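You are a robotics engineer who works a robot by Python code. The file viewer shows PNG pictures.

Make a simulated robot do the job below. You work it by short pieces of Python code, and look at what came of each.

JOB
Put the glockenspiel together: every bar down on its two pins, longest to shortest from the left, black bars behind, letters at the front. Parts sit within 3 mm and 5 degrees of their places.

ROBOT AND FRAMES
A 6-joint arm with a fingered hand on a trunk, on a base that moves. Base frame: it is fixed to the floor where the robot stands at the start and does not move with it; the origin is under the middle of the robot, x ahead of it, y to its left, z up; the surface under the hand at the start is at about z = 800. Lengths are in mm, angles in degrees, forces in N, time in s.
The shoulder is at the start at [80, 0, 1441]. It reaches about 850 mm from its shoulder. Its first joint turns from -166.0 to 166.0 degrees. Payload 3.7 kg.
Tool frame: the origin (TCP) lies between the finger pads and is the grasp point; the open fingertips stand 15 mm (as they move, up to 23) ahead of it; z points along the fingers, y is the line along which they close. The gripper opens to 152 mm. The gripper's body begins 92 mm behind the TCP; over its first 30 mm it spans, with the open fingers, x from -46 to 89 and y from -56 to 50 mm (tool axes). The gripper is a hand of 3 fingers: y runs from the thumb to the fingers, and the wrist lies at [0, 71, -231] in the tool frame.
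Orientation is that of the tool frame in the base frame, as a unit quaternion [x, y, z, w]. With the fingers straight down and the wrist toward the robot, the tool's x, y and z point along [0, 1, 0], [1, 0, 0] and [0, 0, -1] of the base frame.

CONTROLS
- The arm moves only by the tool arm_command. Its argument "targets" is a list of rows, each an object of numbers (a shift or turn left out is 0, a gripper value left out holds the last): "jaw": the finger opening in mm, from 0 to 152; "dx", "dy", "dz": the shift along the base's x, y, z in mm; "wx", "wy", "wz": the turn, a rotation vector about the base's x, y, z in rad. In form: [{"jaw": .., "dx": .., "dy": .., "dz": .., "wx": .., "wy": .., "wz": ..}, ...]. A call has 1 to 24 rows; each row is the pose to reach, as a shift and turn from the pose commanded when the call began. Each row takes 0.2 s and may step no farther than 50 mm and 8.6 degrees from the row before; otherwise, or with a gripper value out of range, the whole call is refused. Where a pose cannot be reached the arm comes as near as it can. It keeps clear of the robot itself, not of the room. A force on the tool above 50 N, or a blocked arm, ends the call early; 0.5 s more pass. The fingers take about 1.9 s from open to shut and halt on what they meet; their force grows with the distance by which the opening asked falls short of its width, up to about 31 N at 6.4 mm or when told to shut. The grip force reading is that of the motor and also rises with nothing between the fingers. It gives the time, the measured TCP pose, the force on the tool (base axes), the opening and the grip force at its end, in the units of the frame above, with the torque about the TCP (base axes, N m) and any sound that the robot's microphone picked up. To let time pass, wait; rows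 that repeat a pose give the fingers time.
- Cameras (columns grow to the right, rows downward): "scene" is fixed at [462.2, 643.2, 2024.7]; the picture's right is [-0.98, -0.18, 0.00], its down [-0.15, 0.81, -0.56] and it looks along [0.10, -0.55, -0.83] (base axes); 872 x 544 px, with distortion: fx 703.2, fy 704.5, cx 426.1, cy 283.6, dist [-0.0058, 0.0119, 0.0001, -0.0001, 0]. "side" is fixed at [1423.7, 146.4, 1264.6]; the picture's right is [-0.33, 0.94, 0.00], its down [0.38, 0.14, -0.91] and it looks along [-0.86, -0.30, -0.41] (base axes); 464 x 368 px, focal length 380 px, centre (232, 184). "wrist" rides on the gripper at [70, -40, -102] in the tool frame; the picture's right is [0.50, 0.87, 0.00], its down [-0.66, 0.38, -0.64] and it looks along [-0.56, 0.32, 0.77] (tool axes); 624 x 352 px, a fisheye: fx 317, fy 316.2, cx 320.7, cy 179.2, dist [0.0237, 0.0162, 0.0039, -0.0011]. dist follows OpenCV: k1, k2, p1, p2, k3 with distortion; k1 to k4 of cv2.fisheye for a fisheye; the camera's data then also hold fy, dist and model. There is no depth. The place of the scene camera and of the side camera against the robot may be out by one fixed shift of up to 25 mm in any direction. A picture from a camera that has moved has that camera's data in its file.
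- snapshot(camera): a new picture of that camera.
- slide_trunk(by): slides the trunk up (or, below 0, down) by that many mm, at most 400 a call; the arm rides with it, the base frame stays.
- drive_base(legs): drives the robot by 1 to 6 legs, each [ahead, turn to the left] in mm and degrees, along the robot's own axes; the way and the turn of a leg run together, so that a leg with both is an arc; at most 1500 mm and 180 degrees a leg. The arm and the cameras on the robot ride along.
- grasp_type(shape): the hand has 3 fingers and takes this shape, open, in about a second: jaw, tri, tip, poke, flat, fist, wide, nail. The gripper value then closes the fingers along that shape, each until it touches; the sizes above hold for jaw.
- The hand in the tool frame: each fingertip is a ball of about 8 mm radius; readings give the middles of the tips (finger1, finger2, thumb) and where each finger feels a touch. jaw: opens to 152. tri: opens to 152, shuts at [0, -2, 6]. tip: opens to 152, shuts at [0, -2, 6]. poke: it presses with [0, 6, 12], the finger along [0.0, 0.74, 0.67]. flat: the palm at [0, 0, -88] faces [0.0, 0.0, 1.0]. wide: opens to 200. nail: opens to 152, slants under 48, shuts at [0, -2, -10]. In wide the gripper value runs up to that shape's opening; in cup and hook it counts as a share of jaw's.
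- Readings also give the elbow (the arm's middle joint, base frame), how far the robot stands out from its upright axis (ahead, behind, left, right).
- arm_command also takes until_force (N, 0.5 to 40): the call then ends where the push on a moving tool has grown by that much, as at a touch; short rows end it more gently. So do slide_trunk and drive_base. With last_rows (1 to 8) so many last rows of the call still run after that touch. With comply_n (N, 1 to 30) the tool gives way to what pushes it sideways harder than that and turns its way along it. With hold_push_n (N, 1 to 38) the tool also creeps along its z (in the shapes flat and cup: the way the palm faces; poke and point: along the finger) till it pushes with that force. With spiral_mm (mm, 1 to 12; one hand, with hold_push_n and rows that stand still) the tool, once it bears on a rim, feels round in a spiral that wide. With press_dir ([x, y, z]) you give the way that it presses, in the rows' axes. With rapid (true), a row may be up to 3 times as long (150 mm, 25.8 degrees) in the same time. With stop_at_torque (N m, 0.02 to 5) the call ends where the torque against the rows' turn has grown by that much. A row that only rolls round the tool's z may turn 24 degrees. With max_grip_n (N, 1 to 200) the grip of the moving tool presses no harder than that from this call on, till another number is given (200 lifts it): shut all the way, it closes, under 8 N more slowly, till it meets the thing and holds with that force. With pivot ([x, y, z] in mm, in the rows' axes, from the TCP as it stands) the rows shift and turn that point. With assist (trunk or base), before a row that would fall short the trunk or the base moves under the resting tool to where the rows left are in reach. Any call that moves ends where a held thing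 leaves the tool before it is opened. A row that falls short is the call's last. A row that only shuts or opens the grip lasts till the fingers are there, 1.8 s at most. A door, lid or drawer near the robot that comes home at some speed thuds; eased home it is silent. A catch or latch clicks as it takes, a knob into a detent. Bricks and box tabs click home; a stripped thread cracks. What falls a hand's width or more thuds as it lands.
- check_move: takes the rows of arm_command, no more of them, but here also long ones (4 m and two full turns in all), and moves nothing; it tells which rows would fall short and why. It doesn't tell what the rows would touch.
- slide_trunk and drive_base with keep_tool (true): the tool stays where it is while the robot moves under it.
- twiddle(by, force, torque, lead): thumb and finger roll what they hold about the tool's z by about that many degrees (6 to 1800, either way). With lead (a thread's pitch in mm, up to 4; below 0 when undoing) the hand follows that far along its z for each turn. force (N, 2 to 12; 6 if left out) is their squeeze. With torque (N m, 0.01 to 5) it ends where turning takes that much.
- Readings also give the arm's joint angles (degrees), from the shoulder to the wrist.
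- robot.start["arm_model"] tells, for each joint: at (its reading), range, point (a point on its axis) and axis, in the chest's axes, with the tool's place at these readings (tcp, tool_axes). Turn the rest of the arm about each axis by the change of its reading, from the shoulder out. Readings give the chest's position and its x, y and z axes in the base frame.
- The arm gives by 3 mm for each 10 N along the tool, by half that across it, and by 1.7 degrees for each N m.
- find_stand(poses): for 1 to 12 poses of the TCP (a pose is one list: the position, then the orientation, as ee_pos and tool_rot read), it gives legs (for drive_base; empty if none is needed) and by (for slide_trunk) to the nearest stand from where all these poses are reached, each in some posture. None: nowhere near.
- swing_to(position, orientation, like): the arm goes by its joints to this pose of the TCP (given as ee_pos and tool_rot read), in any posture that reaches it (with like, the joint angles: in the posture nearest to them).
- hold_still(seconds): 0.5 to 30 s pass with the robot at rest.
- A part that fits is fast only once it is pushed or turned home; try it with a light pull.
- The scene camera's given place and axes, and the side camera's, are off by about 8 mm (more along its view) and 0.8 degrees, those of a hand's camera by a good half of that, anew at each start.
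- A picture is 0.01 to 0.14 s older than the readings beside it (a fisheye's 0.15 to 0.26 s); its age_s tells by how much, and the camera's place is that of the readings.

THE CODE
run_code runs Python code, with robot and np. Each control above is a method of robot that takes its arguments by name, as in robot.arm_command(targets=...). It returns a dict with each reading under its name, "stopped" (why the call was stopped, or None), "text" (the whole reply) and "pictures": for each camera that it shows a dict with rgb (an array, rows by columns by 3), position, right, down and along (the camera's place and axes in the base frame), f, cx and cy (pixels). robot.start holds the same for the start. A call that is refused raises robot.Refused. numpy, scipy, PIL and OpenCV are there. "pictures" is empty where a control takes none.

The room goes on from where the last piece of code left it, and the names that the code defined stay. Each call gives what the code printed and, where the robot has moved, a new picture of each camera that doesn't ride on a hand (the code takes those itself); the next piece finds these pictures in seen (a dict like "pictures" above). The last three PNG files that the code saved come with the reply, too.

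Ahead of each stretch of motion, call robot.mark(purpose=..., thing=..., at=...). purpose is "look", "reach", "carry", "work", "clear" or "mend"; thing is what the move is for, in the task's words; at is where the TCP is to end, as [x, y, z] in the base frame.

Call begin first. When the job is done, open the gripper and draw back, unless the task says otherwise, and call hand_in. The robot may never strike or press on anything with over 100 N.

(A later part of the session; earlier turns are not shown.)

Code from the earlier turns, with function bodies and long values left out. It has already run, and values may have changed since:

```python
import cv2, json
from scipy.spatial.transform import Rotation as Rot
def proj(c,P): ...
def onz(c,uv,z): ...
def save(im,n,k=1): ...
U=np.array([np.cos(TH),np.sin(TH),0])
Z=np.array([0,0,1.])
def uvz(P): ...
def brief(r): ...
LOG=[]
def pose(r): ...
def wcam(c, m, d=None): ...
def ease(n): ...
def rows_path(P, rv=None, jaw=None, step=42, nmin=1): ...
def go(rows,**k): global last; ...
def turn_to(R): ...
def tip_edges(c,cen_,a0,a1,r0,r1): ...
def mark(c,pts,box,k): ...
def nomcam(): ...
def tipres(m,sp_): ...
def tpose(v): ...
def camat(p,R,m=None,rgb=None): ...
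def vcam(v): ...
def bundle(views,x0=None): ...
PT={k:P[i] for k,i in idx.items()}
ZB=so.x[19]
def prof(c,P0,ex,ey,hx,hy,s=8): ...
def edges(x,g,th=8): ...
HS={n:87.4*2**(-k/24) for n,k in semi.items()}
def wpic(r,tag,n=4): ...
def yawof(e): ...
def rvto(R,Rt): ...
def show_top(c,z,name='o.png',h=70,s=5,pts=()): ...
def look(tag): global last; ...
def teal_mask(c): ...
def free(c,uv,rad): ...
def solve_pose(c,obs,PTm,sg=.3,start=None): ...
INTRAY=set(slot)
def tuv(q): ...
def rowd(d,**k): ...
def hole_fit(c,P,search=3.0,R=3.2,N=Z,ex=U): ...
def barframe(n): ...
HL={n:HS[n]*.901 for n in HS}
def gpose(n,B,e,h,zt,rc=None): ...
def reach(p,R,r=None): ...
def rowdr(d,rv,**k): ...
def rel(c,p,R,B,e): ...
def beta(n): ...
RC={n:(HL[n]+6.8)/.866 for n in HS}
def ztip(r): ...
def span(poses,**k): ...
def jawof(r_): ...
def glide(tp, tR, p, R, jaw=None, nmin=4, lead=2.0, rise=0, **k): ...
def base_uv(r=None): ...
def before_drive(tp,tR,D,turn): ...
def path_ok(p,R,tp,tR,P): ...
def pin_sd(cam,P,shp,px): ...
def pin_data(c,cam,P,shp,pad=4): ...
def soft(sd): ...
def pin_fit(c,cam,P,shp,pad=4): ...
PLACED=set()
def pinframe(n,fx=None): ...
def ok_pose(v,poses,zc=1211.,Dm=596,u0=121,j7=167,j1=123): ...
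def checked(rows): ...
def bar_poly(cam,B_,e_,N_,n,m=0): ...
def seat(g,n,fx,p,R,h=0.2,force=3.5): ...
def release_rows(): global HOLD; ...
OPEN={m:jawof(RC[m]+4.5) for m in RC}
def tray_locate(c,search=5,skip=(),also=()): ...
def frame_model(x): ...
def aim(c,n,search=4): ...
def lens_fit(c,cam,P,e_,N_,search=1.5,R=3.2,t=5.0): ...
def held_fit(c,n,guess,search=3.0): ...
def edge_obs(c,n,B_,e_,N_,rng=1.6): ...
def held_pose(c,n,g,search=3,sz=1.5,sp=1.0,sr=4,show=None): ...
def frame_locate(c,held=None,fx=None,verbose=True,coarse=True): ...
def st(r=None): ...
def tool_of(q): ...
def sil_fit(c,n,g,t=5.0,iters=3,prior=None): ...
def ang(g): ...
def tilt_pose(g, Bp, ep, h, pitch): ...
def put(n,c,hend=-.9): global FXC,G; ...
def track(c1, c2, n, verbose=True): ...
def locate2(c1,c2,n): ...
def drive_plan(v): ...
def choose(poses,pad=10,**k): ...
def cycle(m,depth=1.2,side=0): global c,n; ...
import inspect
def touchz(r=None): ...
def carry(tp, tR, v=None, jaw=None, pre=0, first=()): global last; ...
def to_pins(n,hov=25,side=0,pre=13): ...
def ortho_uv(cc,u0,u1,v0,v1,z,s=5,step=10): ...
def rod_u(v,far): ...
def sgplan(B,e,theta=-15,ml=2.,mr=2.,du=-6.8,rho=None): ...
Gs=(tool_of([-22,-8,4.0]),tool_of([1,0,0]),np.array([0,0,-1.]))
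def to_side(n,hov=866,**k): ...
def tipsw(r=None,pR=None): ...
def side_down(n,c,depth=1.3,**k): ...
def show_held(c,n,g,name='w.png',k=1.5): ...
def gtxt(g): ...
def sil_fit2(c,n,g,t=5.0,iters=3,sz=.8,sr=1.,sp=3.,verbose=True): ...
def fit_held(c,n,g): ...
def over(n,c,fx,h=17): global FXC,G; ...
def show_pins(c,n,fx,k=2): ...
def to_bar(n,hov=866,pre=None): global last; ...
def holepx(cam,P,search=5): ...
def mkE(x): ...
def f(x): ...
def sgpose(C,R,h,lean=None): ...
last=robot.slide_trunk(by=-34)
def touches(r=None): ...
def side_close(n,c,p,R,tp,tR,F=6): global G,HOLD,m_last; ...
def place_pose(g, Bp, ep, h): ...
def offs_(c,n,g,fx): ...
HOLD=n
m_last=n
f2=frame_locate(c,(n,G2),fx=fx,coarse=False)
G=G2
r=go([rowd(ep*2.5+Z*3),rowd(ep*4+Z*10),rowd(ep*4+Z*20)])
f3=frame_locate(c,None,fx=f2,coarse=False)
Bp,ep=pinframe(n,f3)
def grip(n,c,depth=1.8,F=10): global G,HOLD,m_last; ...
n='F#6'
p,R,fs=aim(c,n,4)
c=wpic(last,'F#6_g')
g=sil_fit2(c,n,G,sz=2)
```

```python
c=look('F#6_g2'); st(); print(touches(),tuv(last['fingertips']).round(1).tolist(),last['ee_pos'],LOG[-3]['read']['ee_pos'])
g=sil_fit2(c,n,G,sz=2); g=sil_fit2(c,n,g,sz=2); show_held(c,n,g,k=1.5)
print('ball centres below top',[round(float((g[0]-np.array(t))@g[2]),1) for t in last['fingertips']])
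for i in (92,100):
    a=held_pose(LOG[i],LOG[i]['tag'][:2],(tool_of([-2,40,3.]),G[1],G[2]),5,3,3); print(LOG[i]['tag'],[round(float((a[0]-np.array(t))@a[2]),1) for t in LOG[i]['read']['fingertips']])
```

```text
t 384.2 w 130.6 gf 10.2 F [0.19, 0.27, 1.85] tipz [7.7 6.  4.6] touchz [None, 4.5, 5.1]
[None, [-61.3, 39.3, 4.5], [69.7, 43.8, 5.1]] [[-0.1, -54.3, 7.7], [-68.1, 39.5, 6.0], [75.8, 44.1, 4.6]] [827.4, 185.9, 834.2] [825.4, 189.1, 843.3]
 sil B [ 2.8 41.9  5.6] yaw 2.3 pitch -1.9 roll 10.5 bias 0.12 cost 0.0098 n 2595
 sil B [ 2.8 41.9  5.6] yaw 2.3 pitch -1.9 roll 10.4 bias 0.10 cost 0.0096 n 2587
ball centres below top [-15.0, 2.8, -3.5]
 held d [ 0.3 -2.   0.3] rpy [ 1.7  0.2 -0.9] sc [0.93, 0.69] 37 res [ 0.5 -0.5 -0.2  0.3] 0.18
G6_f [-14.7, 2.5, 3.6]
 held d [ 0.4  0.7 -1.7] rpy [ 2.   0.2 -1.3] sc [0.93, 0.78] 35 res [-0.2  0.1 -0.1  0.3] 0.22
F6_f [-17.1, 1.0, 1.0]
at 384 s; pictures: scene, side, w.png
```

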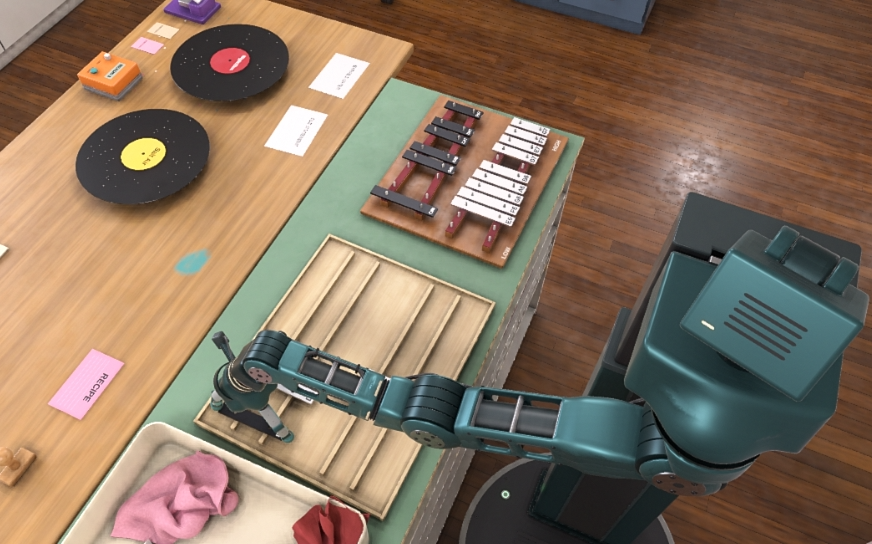

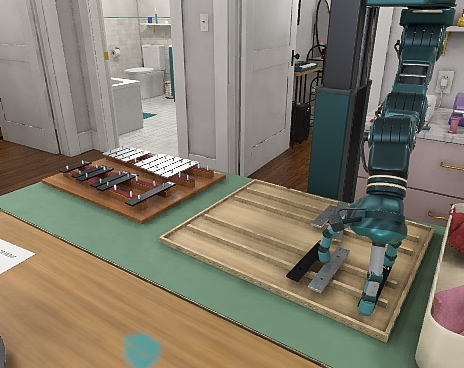

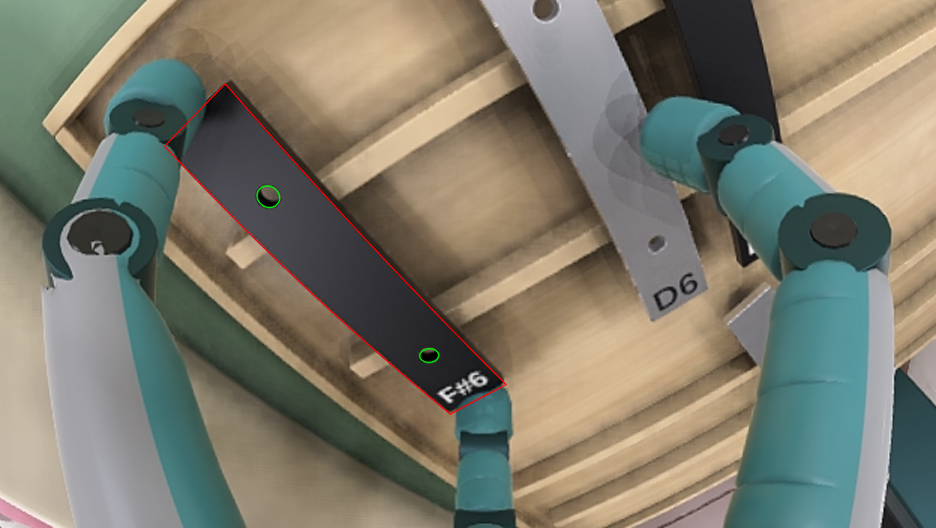

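```python
p,R=pose(last); B,e,nl=barframe(n); mid=tipsw()[1:].mean(0)
rv=-e*np.radians(1.5); dp=Rot.from_rotvec(rv).apply(p-mid)+mid-p; d=dp+e*3.2-Z*2.7
robot.mark(purpose='mend',thing='bar F#6',at=(p+d).tolist())
r=go([rowdr(dp*.5+e*1.5,rv*.5,jaw=162.),rowdr(dp+e*3.2-Z*.8,rv,jaw=162.),rowdr(d,rv,jaw=162.)]); st(); print(uvz(pose(r)[0]-p-dp),tuv(r['fingertips']).round(1).tolist())
assert not r['stopped'] and len(touchz())==0
r=go([dict(jaw=jawof(RC[n]-19))],max_grip_n=10); c=look('F#6_g3'); st(); print(touches(),tuv(last['fingertips']).round(1).tolist())
p,R=tpose(c); T=np.array(last['fingertips']); N_=R.T@Z; e_=R.T@e; e_-=N_*(e_@N_)
g=sil_fit2(c,n,((T[1]+T[2])/2+N_*2.5-e_*1.2,e_,N_),sz=2); g=sil_fit2(c,n,g,sz=2); show_held(c,n,g,k=1.5)
print('ball centres below top',[round(float((g[0]-np.array(t))@g[2]),1) for t in last['fingertips']])
```

```text
t 385.3 w 153.9 gf 0.0 F [0.1, -0.3, -0.2] tipz [6.6 3.4 1.2] touchz []
[ 3.32  1.16 -1.24] [[-0.2, -81.1, 6.6], [-77.7, 46.5, 3.4], [82.9, 47.2, 1.2]]
 t 386.8 w 127.0 gf 9.7 F [0.5, 0.25, 1.48] tipz [7.7 5.7 6.1] touchz [None, 2.8, 2.8]
[None, [-66.9, 41.9, 2.8], [65.7, 41.6, 2.8]] [[-0.3, -49.5, 7.7], [-72.2, 40.6, 5.7], [72.1, 41.5, 6.1]]
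 sil B [-1.5 39.9  4.9] yaw -0.1 pitch -1.2 roll 11.7 bias 0.15 cost 0.0096 n 2694
 sil B [-1.5 40.   4.9] yaw -0.1 pitch -1.2 roll 11.5 bias 0.14 cost 0.0095 n 2686
ball centres below top [-15.1, 2.3, 0.1]
at 387 s; pictures: scene, side, w.png
```

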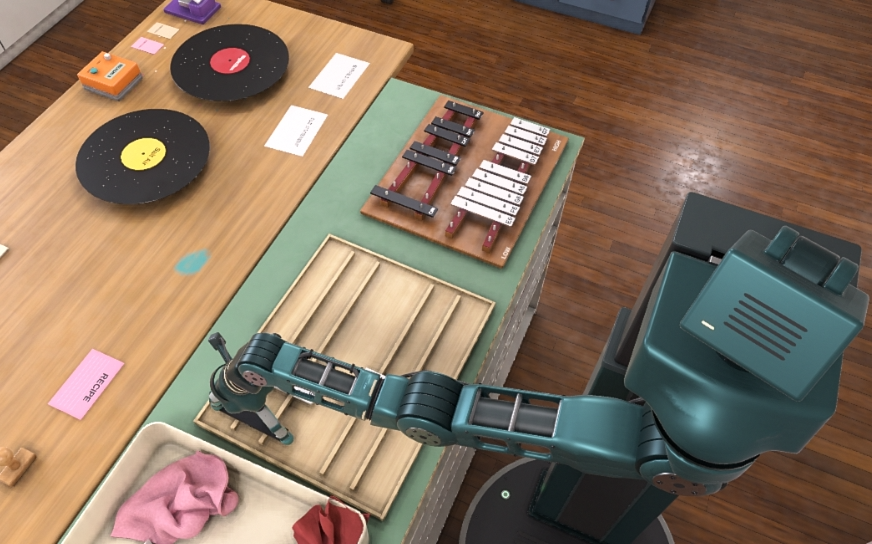

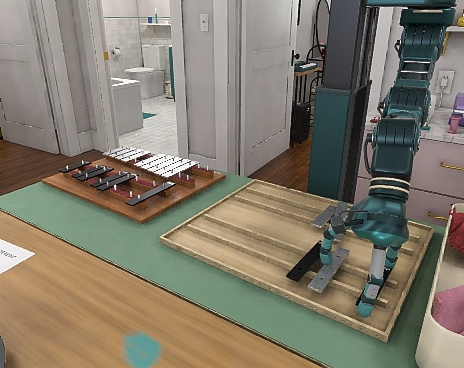

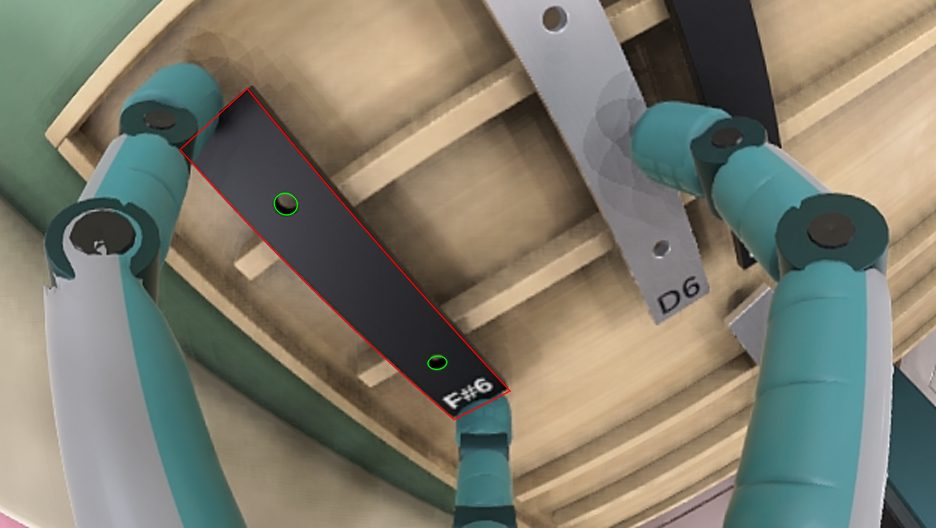

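```python
G=(g[0]+N_*1.0,e_,N_); c=to_pins(n,hov=27); st(); print(touches())
G0=G; G=held_pose(c,n,G0,5,2.5); print(gtxt(G)); g=sil_fit2(c,n,G,sz=2); fx=frame_locate(c,(n,G)); print(c['pres'],offs_(c,n,G,fx)); show_pins(c,n,fx)
```

```text
touch z [2.8 2.8] [4.1 4. ]
 drive [-387.3, 1.6] None [ 129.6 -131.6   77.8]
 t 392.6 w 125.4 gf 9.9 F [-0.03, -0.01, -0.53] tipz [7.7 5.7 6.1] touchz [None, 3.8, 4.4]
[None, [-67.1, 41.5, 3.8], [65.9, 41.9, 4.4]]
 held d [-0.2 -0.1 -1.1] rpy [-2.2 -0.1 -1.3] sc [np.float64(0.9), np.float64(0.57)] 37 res [ 0.2  0.  -1.9  0.6] 0.09
B [-1.7 39.9  5. ] yaw -1.1 pitch -0.4 roll 10.3
 sil B [-1.6 39.6  4.7] yaw -1.1 pitch -0.5 roll 12.8 bias 0.47 cost 0.0052 n 3105
 frame [ 563.02 -112.     -0.48  834.7 ] pins [1 3 4 2] med res 0.36
{(1, 0): [0.4, -0.1], (1, 1): [0.9, 0.6], (0, 7): [-0.1, 1.3], (1, 7): [0.8, 2.6], (2, 1): [-0.0, -0.4], (2, 3): [-0.4, -0.5], (3, 3): [0.1, 0.0], (2, 4): [-0.1, -0.1], (3, 4): [-0.2, -0.4], (2, 6): [-1.3, 0.3]} (array([-2.13,  0.99, 24.73]), np.float64(-0.97))
at 393 s; pictures: scene, side, w.png
```

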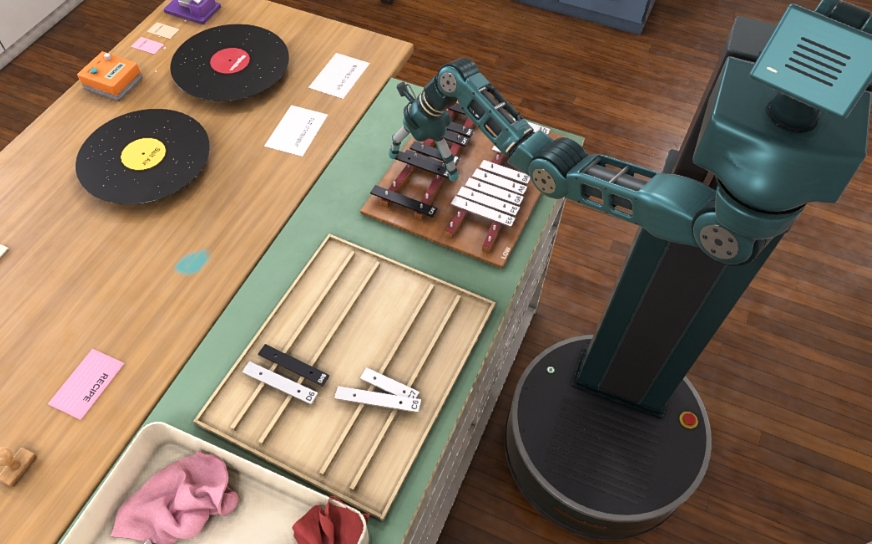

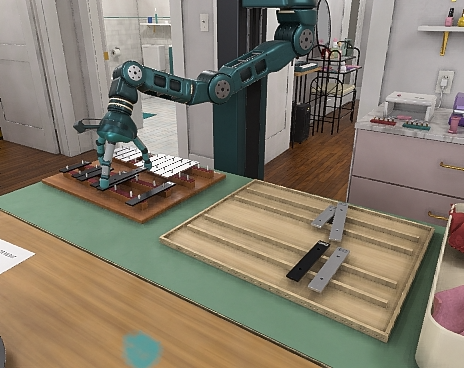

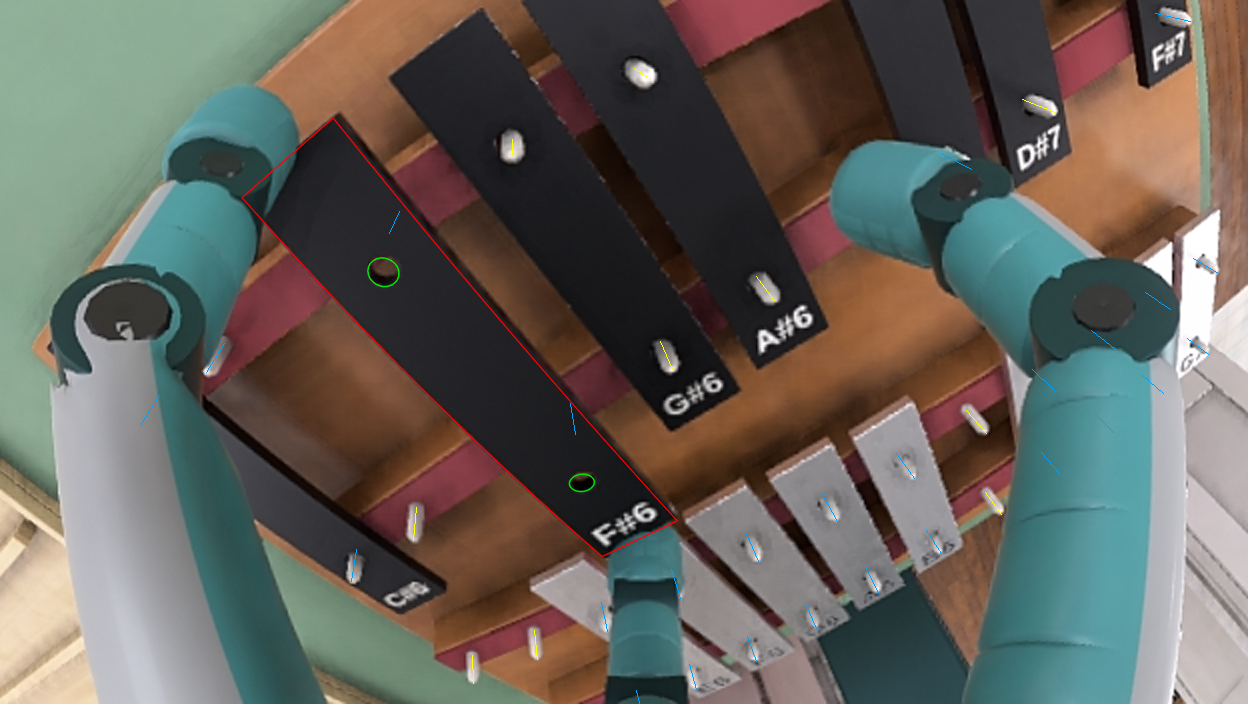

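```python
G=g; OPEN[n]=jawof(RC[n]+4); c1=c; c,fx=over(n,c1,fx,h=17.5); o,yw=offs_(c,n,G,fx); print(o,yw)
assert np.abs(o[:2]).max()<2.5 and abs(yw)<1
p,R=tpose(c); r=seat(G,n,fx,p,R,h=-.5,force=3.5)
c=look(n+'_s'); st(); print(touches(),offs_(c,n,G,fx)); save(c['rgb'],'w.png',1.4)
```

```text
sil B [-1.7 39.6  4.9] yaw -0.7 pitch -0.9 roll 12.6 bias 0.28 cost 0.0049 n 2995
 frame [ 564.31 -112.28   -0.53  834.72] pins [0 2 4 2] med res 0.29
 tracked 13 med res 0.24
 pins vs track [-0.13  0.02  0.23] near pins 5
 off [-0.12  0.73 16.9 ] yaw 0.27
[-0.15  0.73 16.9 ] 0.27
 t 396.1 w 124.5 gf 10.2 F [-0.33, 0.33, -0.23] tipz [7.7 5.1 6.1] touchz [None, 3.1, 3.6]
[None, [-66.6, 41.8, 3.1], [66.3, 41.7, 3.6]] (array([-0.09, -0.92, -0.36]), np.float64(0.31))
at 396 s; pictures: scene, side, w.png
```

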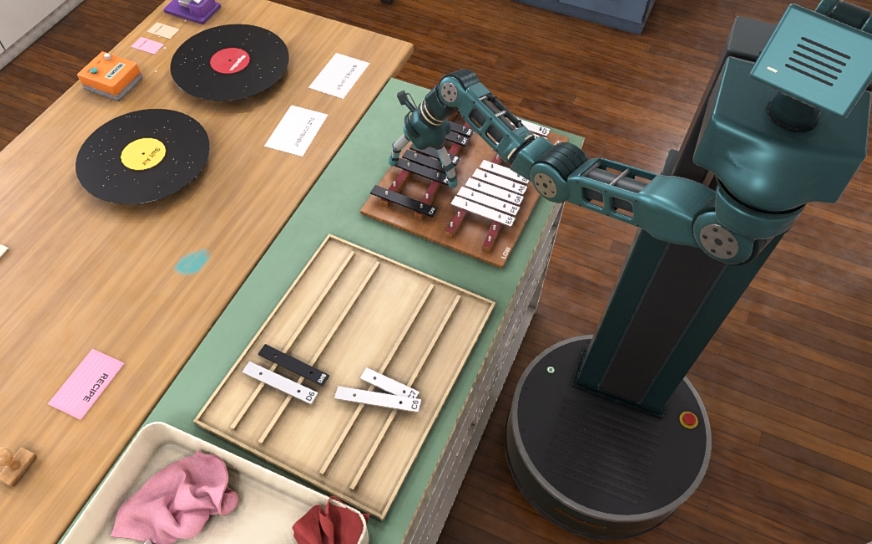

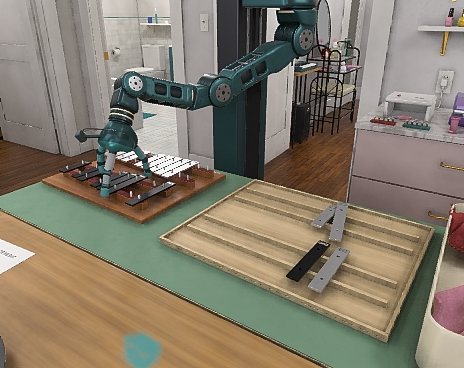

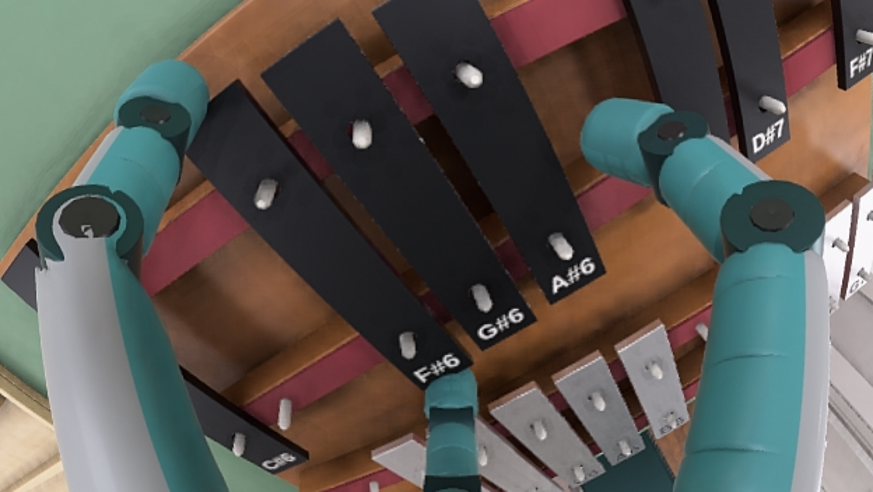

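```python
LEAN=0.; n='D6'; B,e,nl=barframe(n); kD=dict(theta=17,ml=3.5,mr=.3,du=8.3,rho=rod_u(uvz(B)[1],True)-60)
C,R_,r_,D=sgplan(B,e,**kD); print(uvz(C),r_,[uvz(C+d*r_).round(1) for d in D],[uvz(C+d*a).round(1) for d,a in zip(D,(26.2,20.5,20.5))],kD)
ps=[sgpose(C,R_,h) for h in (866,ZB-2.5)]; zc=last['chest position'][2]; print(span(ps,zc=zc),choose(ps,pad=14),base_uv())
for h in (866,830):
    cam=camat(*sgpose(C,R_,h)); print(h,[proj(cam,PT[('h',m,j)]).round() for m in('D6','D#6','C7') for j in (0,1)],proj(cam,C+D[0]*r_))
Gs2=(tool_of([16,-8,4.0]),Gs[1],Gs[2]); print(proj(camat(np.zeros(3),np.eye(3)),Gs2[0]+Gs2[1]*41))
```

```text
[727.57 370.31 820.8 ] 37.173650190437485 [array([737.9, 334.6, 820.8]), array([753.3, 397.1, 820.8]), array([691.5, 379.2, 820.8])] [array([734.8, 345.1, 820.8]), array([741.8, 385.1, 820.8]), array([707.7, 375.2, 820.8])] {'theta': 17, 'ml': 3.5, 'mr': 0.3, 'du': 8.3, 'rho': np.float64(719.2682272437601)}
(90, 360, '') 105 (np.float64(129.6429521603706), np.float64(-131.61331602517978), 77.8)
866 [array([318., -28.]), array([357., 128.]), array([419., -37.]), array([431., 116.]), array([484., 230.]), array([474., 270.])] [386.14  69.88]
830 [array([317., -21.]), array([364., 170.]), array([448., -31.]), array([453., 155.]), array([500., 267.]), array([486., 304.])] [402.22 102.56]
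[250.76  21.28]
at 396 s; pictures: none, as the robot has not moved
```

```python
MOVED={'C6'}
c=to_side(n,**kD); st(); p,R,x_,e__=tray_locate(c,skip=MOVED); cc=camat(p,R,rgb=c['rgb']); print(x_.round(1),e__.round(1),list(c['obs']),c['zs'],uvz(p-ps[0][0]),tuv(last['fingertips']).round(1).tolist())
save(c['rgb'],'w.png',1.3); im=ortho_uv(cc,660,800,285,395,820.8,6)
for m in('D6','D#6'):
    B_,e_,l_=barframe(m); q=np.array([uvz(B_+e_*a*HL[m]+l_*b*12.5) for a,b in((1,1),(1,-1),(-1,-1),(-1,1))]); cv2.polylines(im,[(np.c_[395-q[:,1],800-q[:,0]]*6*16).astype(np.int32)],True,(255,0,0),1,cv2.LINE_AA,4)
save(im,'a.png')
```

```text
released 162.5 None
 drive [236.6, -1.4] None [115.8  93.3  76.1]
 t 403.9 w 58.4 gf 0.0 F [0.32, 0.11, 0.05] tipz [5.7 6.2 5.6] touchz []
[ 0.4  2.5 -0.4 -0. ] [0.] [('h', 'D6', 1)] [[-0.4, 0.7]] [-0.68 -2.22  1.17] [[-0.5, -38.1, 5.7], [-31.8, 19.2, 6.2], [32.5, 19.0, 5.6]]
at 404 s; pictures: scene, side, w.png, a.png
```

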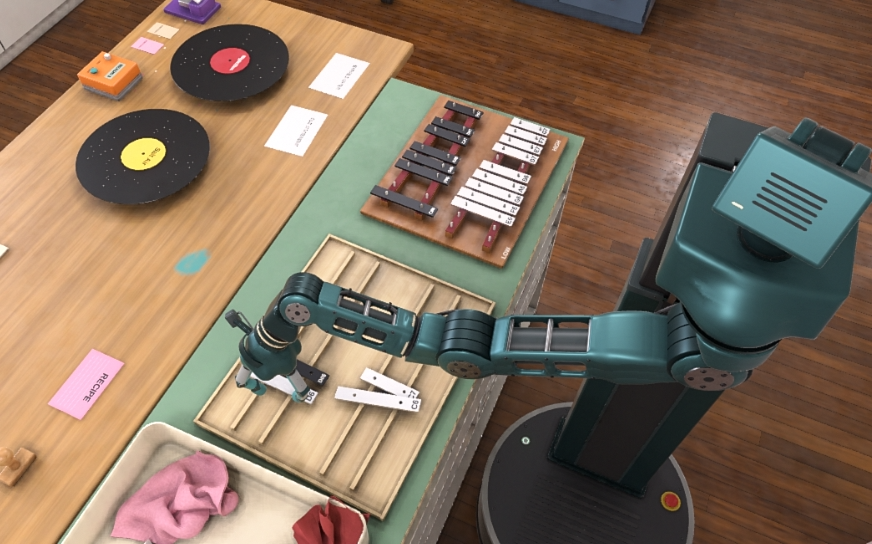

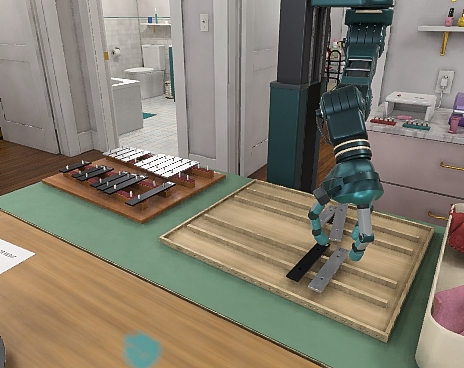

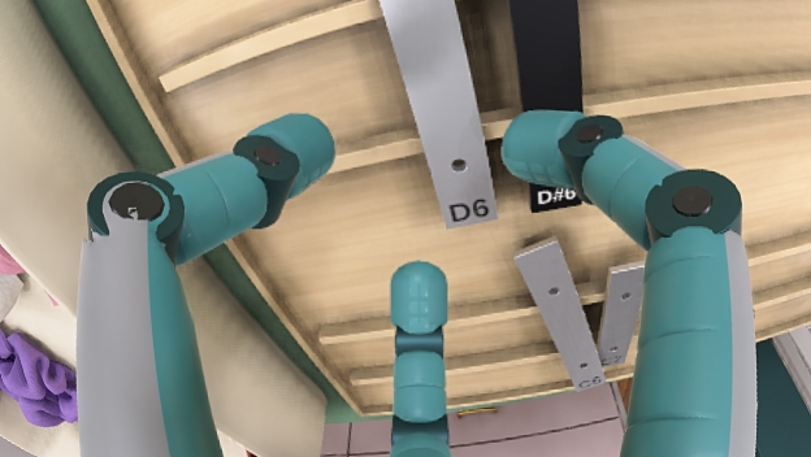

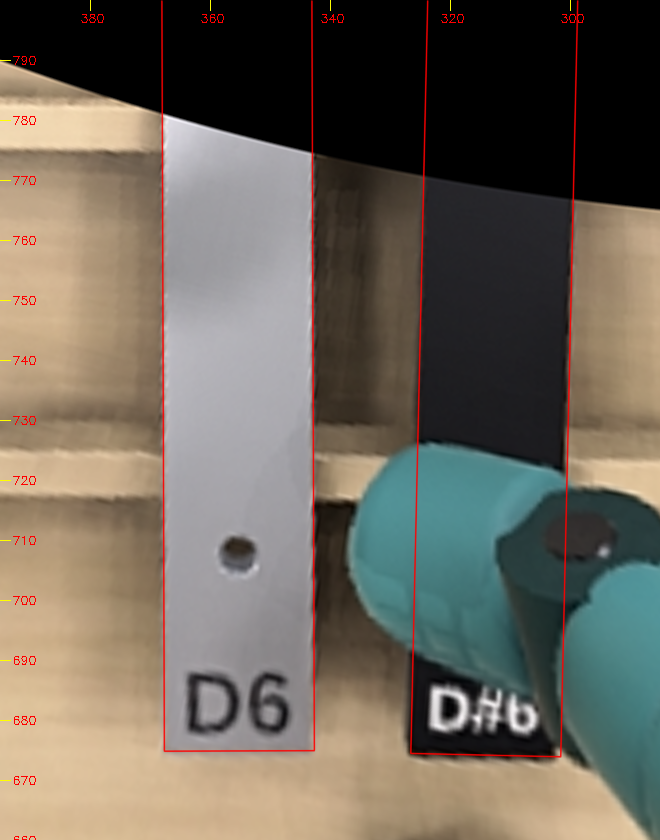

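```python
kD['rho']=718.9; C,R_,r_,D=sgplan(B,e,**kD); tp,tR=sgpose(C,R_,ZB-1.4)
def lone_fix(tp,tR,B,e,want=8.3):
    l=np.cross(Z,e); t=tp+tR@np.array(last['fingertips'][0]); return tp+l*(-(12.5+want)-(t-B)@l)
tp=lone_fix(tp,tR,B,e)
r=glide(tp+Z*13,tR,p,R,nmin=4,lead=3); c=look('D6_h2'); st()
p,R,x_,e__=tray_locate(c,skip=MOVED); cc=camat(p,R,rgb=c['rgb']); print(x_.round(1),e__.round(1),list(c['obs']),uvz(tp-p),[uvz(t).round(1) for t in tipsw(pR=(p,R))])
im=ortho_uv(cc,660,800,285,395,820.8,6)
for m in('D6','D#6'):
    B_,e_,l_=barframe(m); q=np.array([uvz(B_+e_*a*HL[m]+l_*b*12.5) for a,b in((1,1),(1,-1),(-1,-1),(-1,1))]); cv2.polylines(im,[(np.c_[395-q[:,1],800-q[:,0]]*6*16).astype(np.int32)],True,(255,0,0),1,cv2.LINE_AA,4)
save(im,'a.png'); save(c['rgb'],'w.png',1.3)
```

```text
t 405.6 w 58.4 gf 0.0 F [-0.11, -0.34, 0.43] tipz [5.7 6.2 5.6] touchz []
[ 1.9  2.8 -0.4 -0. ] [0.] [('h', 'D6', 1)] [ -1.83   1.59 -13.21] [array([739.1, 333. , 832.7]), array([693.2, 379.3, 832.6]), array([755. , 397.1, 833. ])]
at 406 s; pictures: scene, side, a.png, w.png
```

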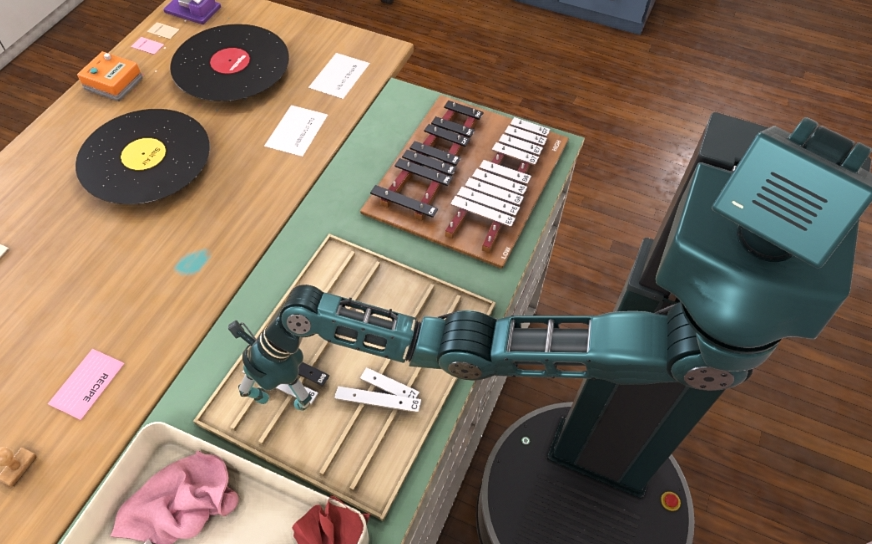

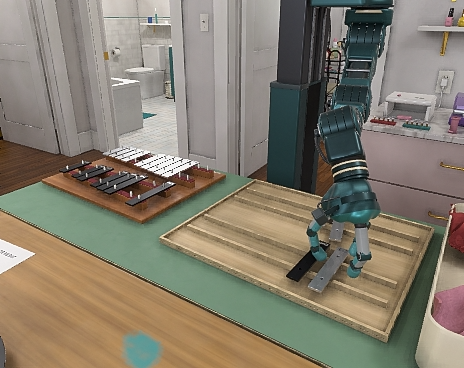

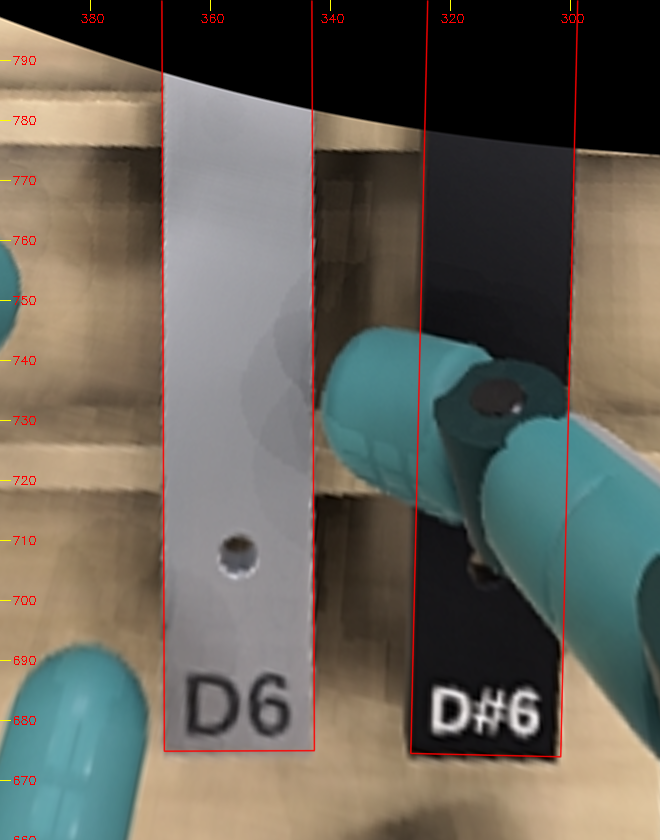

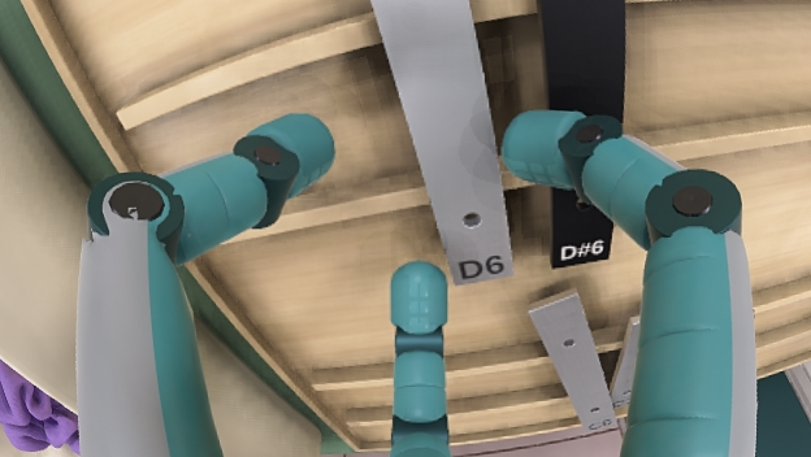

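```python
tp=lone_fix(tp,tR,B,e,8.0); d=tp-p; rv=rvto(R,tR)
r=go([rowdr(d*[1,1,.12],rv),rowdr(d*[1,1,.45],rv),rowdr(d*[1,1,.75],rv),rowdr(d,rv)],until_force=4); st(); print(touches(),uvz(pose(r)[0]-pose(c['read'])[0]-d))
if not r['stopped']:
    r=go([dict(jaw=18.)],max_grip_n=6)
c2=look(n+'_g'); st(); print(tuv(last['fingertips']).round(1).tolist(),touches()); save(c2['rgb'],'w.png',1.5)
```

```text
t 406.7 w 58.4 gf 0.0 F [-0.4, -0.6, 0.8] tipz [6.5 6.2 5.6] touchz [5.1, None, None]
[[-1.0, -46.7, 5.1], None, None] [0.28 1.52 0.01]
 t 408.7 w 26.8 gf 5.6 F [-0.99, 0.23, 0.28] tipz [6.6 4.2 3.8] touchz [7.1, 6.1, 5.0]
[[-0.7, -29.2, 6.6], [-14.2, 8.2, 4.2], [13.7, 7.8, 3.8]] [[0.2, -23.5, 7.1], [-13.5, 2.8, 6.1], [14.4, 1.2, 5.0]]
at 409 s; pictures: scene, side, w.png
```

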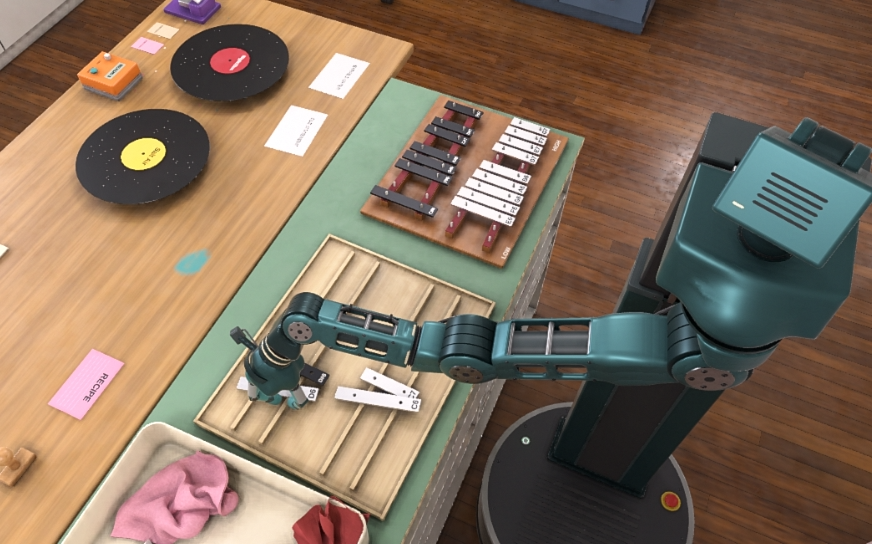

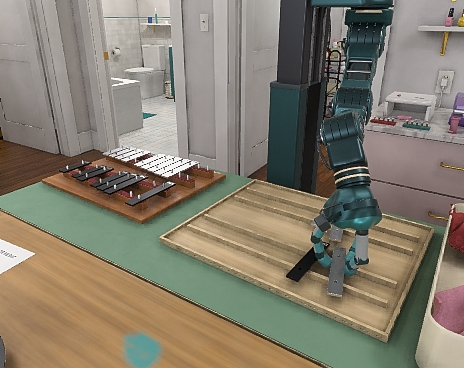

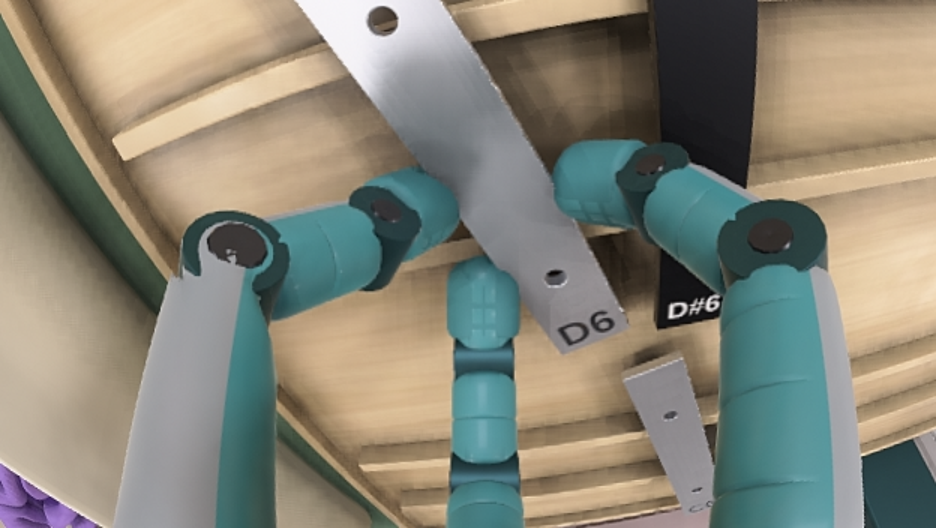

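```python
T=tuv(last['fingertips']); g0=(tool_of([16,-10.7,4.4]),G0[1]*0+tool_of([1,0,0])/np.linalg.norm(tool_of([1,0,0])),np.array([0,0,-1.]))
G=held_pose(c2,n,g0,6,2,1.5,1.5); print(gtxt(G)); G=held_pose(c2,n,G,2,2,1.5,1.5); print(gtxt(G)); show_held(c2,n,G)
print('tip middles below top',[round(float((G[0]-np.array(t))@G[2]),1) for t in last['fingertips']],'touch below top',[round(float((G[0]-np.array(t))@G[2]),1) for t in last['touch']])
for tag in('E6_g','E6_f'):
    l_=[a for a in LOG if a['tag']==tag][-1]; a=held_pose(l_,'E6',(tool_of([13.4,-7.9,4.6]),g0[1],g0[2]),3,2,3,1.5); print(tag,[round(float((a[0]-np.array(t))@a[2]),1) for t in l_['read']['fingertips']],[round(float((a[0]-np.array(t))@a[2]),1) for t in l_['read']['touch']])
```

```text
Traceback (most recent call last):
  File "code136", line 3, in <module>
    G=held_pose(c2,n,g0,6,2,1.5,1.5); print(gtxt(G)); G=held_pose(c2,n,G,2,2,1.5,1.5); print(gtxt(G)); show_held(c2,n,G)
  File "code69", line 47, in held_pose
    s=least_squares(res,x,loss='soft_l1'); x=s.x
  File "code69", line 41, in res
    B_,e_,N_=mk(x); r=[(proj(cam,B_+e_*sg*HS[n]*.9965/2)-f[1])/(.3 if sg>0 else .4) for sg,f in zip((1,-1),fs)]
                                                         ~^^^
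TypeError: 'NoneType' object is not subscriptable
at 409 s; pictures: none, as the robot has not moved
```

```python
exec(inspect.getsource(hole_fit).replace('(R+1.3))','(R+.2))'))
cam=camat(np.zeros(3),np.eye(3)); a_,b_=[onz(cam,np.array(q)/1.5-.17,4.4) for q in((382,20),(555,277))]; print(tuv(a_),tuv(b_),np.linalg.norm(a_-b_),HS[n]*.9965)
g0=((a_+b_)/2,(a_-b_)/np.linalg.norm(a_-b_),np.array([0,0,-1.]))
G=held_pose(c2,n,g0,2,2,1.5,1.5); print(gtxt(G)); show_held(c2,n,G)
print('tip middles below top',[round(float((G[0]-np.array(t))@G[2]),1) for t in last['fingertips']],'touch below top',[round(float((G[0]-np.array(t))@G[2]),1) for t in last['touch']])
for tag in('E6_g','E6_f'):
    l_=[a for a in LOG if a['tag']==tag][-1]; a=held_pose(l_,'E6',(tool_of([13.4,-7.9,4.6]),g0[1],g0[2]),3,2,3,1.5); print(tag,[round(float((a[0]-np.array(t))@a[2]),1) for t in l_['read']['fingertips']],[round(float((a[0]-np.array(t))@a[2]),1) for t in l_['read']['touch']])
```

```text
[ 58.47 -10.38   4.4 ] [-23.37 -10.42   4.4 ] 81.83615595083926 82.20588377613069
 held d [-0.3  0.1 -0.1] rpy [ 0.8 -0.2  0. ] sc [0.9, 0.71] 21 res [-0.  -0.1  0.1  0.2] 0.23
B [ 17.2 -10.3   4.5] yaw 0.0 pitch 0.2 roll 0.8
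tip middles below top [1.7, -0.2, -0.5] touch below top [2.3, 1.6, 0.6]
 held d [ 0.1 -0.1  0.1] rpy [ 0.6  1.6 -0.2] sc [0.91, 0.79] 22 res [ 0.2 -0.2  0.2  0.1] 0.28
E6_g [1.2, 1.1, 0.7] [1.5, 1.9, 1.0]
 held d [ 0.6 -0.6  0.7] rpy [ 0.5  2.1 -0.3] sc [0.72, 0.66] 21 res [ 0.4 -0.4  0.   0.2] 0.25
E6_f [3.8, 2.9, 1.2] [2.1, 2.4, 1.6]
at 409 s; pictures: w.png
```

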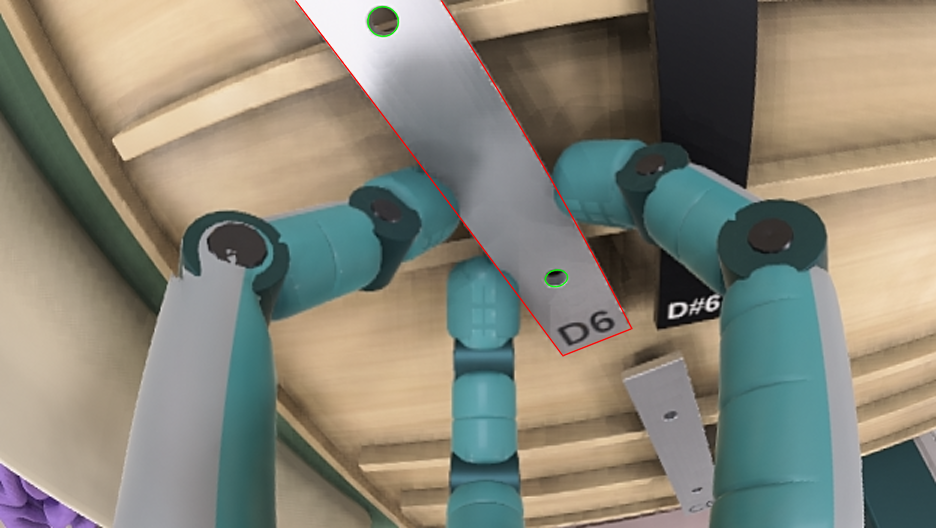

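```python
HOLD=n; m_last=n; INTRAY.discard(n); MOVED.add('D#6'); ROLL=-9.
robot.mark(purpose='carry',thing='bar '+n,at=place_pose(G,*pinframe(n),9)[0].tolist())
r=go([rowd(Z*4.5),rowd(Z*13)]); c=look(n+'_l'); st(); print(tuv(last['fingertips']).round(1).tolist(),touches())
G=held_pose(c,n,G,3,2,3,3); print(gtxt(G)); show_held(c,n,G)
print('tip middles below top',[round(float((G[0]-np.array(t))@G[2]),1) for t in last['fingertips']],'touch below top',[round(float((G[0]-np.array(t))@G[2]),1) for t in last['touch']])
```

```text
t 410.2 w 26.6 gf 5.8 F [-0.17, 0.03, -0.46] tipz [6.1 3.9 3.8] touchz [6.4, 5.6, 5.1]
[[0.0, -30.5, 6.1], [-13.2, 8.1, 3.9], [13.7, 7.8, 3.8]] [[0.2, -23.5, 6.4], [-13.7, 1.3, 5.6], [14.0, 0.7, 5.1]]
Traceback (most recent call last):
  File "code138", line 5, in <module>
    G=held_pose(c,n,G,3,2,3,3); print(gtxt(G)); show_held(c,n,G)
  File "code69", line 47, in held_pose
    s=least_squares(res,x,loss='soft_l1'); x=s.x
  File "code69", line 41, in res
    B_,e_,N_=mk(x); r=[(proj(cam,B_+e_*sg*HS[n]*.9965/2)-f[1])/(.3 if sg>0 else .4) for sg,f in zip((1,-1),fs)]
                                                         ~^^^
TypeError: 'NoneType' object is not subscriptable
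at 410 s; pictures: scene, side
```

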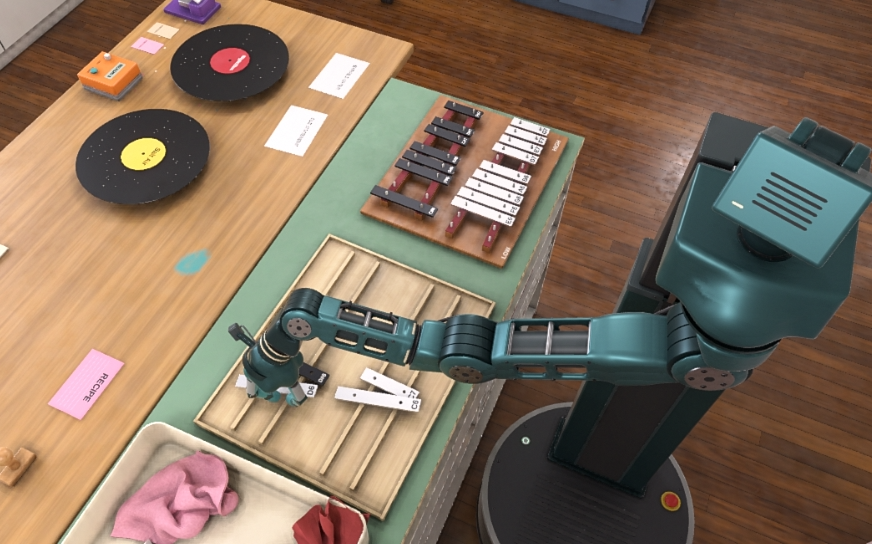

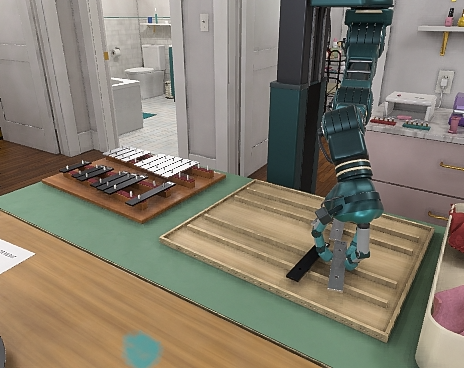

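```python
def hole_fit(c,P,search=3.0,R=3.2,N=Z,ex=U):
    ey=np.cross(ex,N); s=6; h=search+R+3; P=np.asarray(P,float); H,Wd=c['rgb'].shape[:2]
    ang=np.linspace(0,2*np.pi,48,endpoint=False); cs=np.c_[np.cos(ang),np.sin(ang)]
    ring=proj(c,P+(cs[:,:1]*ex+cs[:,1:]*ey)*(R-2.))
    if ring.min()<0 or ring[:,0].max()>Wd-1 or ring[:,1].max()>H-1: return None
    xs=(np.arange(int(2*h*s))+.5)/s-h; X,Y=np.meshgrid(xs,xs); uv=proj(c,P+X[...,None]*ex+Y[...,None]*ey).astype(np.float32)
    g=cv2.GaussianBlur(cv2.remap(c['rgb'].astype(np.float32),uv[...,0],uv[...,1],cv2.INTER_CUBIC,borderMode=cv2.BORDER_REPLICATE),(0,0),1.0)
    def samp(xy): 
        q=((xy+h)*s-.5).astype(np.float32); return cv2.remap(g,q[...,0].reshape(-1,48),q[...,1].reshape(-1,48),cv2.INTER_LINEAR)
    gr=np.arange(-search,search+.01,.25); C=np.stack(np.meshgrid(gr,gr),-1).reshape(-1,1,2)
    def score(C):
        o=samp(C+cs*(R+.8)); i=samp(C+cs*(R-.6)); bg=np.median(o,1,keepdims=True)
        sc=np.clip(bg.mean(-1)*.25,10,45)
        di=np.tanh(np.linalg.norm(i-bg,axis=-1)/1.73/sc); do=np.tanh(np.linalg.norm(o-bg,axis=-1)/1.73/sc)
        return (di-do).mean(1)
    sc=score(C); k=sc.argmax(); gr=np.arange(-.5,.51,.0625); C=C[k]+np.stack(np.meshgrid(gr,gr),-1).reshape(-1,1,2)
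    sc=score(C); w=np.exp((sc-sc.max())/.02); xy=(C[:,0]*w[:,None]).sum(0)/w.sum()
    Q=P+xy[0]*ex+xy[1]*ey; return Q,proj(c,Q),float(sc.max())
G=held_pose(c,n,G,3,2,3,3); print(gtxt(G)); show_held(c,n,G)
print('tip middles below top',[round(float((G[0]-np.array(t))@G[2]),1) for t in last['fingertips']],'touch below top',[round(float((G[0]-np.array(t))@G[2]),1) for t in last['touch']])
```

```text
held d [ 0.5 -0.5 -0.1] rpy [ 0.3  1.4 -0.2] sc [0.93, 0.66] 20 res [ 0.2 -0.2  0.   0.1] 0.24
B [ 17.7 -10.8   4.7] yaw -0.2 pitch -1.2 roll 1.1
tip middles below top [1.4, 0.2, -0.5] touch below top [1.8, 1.8, 0.7]
at 410 s; pictures: w.png
```

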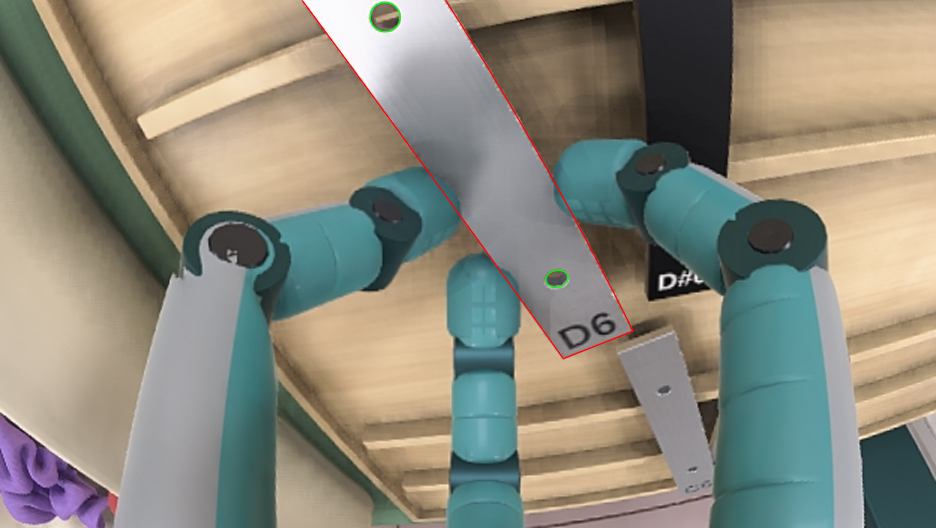

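```python
Ga=held_pose(c,n,G,1.5,3,5,3); last=robot.hold_still(seconds=1.0); c2=wpic(last,'D6_l2'); st(); Gb=held_pose(c2,n,G,1.5,3,5,3); print(gtxt(Ga)); print(gtxt(Gb)); print(tuv(last['fingertips']).round(1).tolist(),touches())
print([ (a[1]-b[1]).round(2) for a,b in zip(held_fit(c2,n,G,1.5),held_fit(c,n,G,1.5))])
```

```text
held d [-0.  0. -0.] rpy [ 0.3  0.1 -0. ] sc [0.93, 0.67] 19 res [ 0.2 -0.2  0.   0.1] 0.24
 t 411.2 w 26.6 gf 5.5 F [-0.03, 0.05, -0.2] tipz [6.1 3.9 3.8] touchz [5.8, 4.6, 5.1]
 held d [-0.1  0.1 -0.3] rpy [0.9 0.4 0.1] sc [0.92, 0.67] 19 res [ 0.1 -0.2 -0.1  0.2] 0.25
B [ 17.7 -10.8   4.7] yaw -0.2 pitch -1.3 roll 1.4
B [ 17.7 -10.7   4.9] yaw -0.1 pitch -1.6 roll 2.0
[[0.0, -30.5, 6.1], [-13.2, 8.1, 3.9], [13.7, 7.8, 3.8]] [[-0.3, -22.6, 5.8], [-13.5, 1.4, 4.6], [14.1, 1.4, 5.1]]
[array([ 0.05, -0.02]), array([ 0.14, -0.04])]
at 411 s; pictures: scene, side
```

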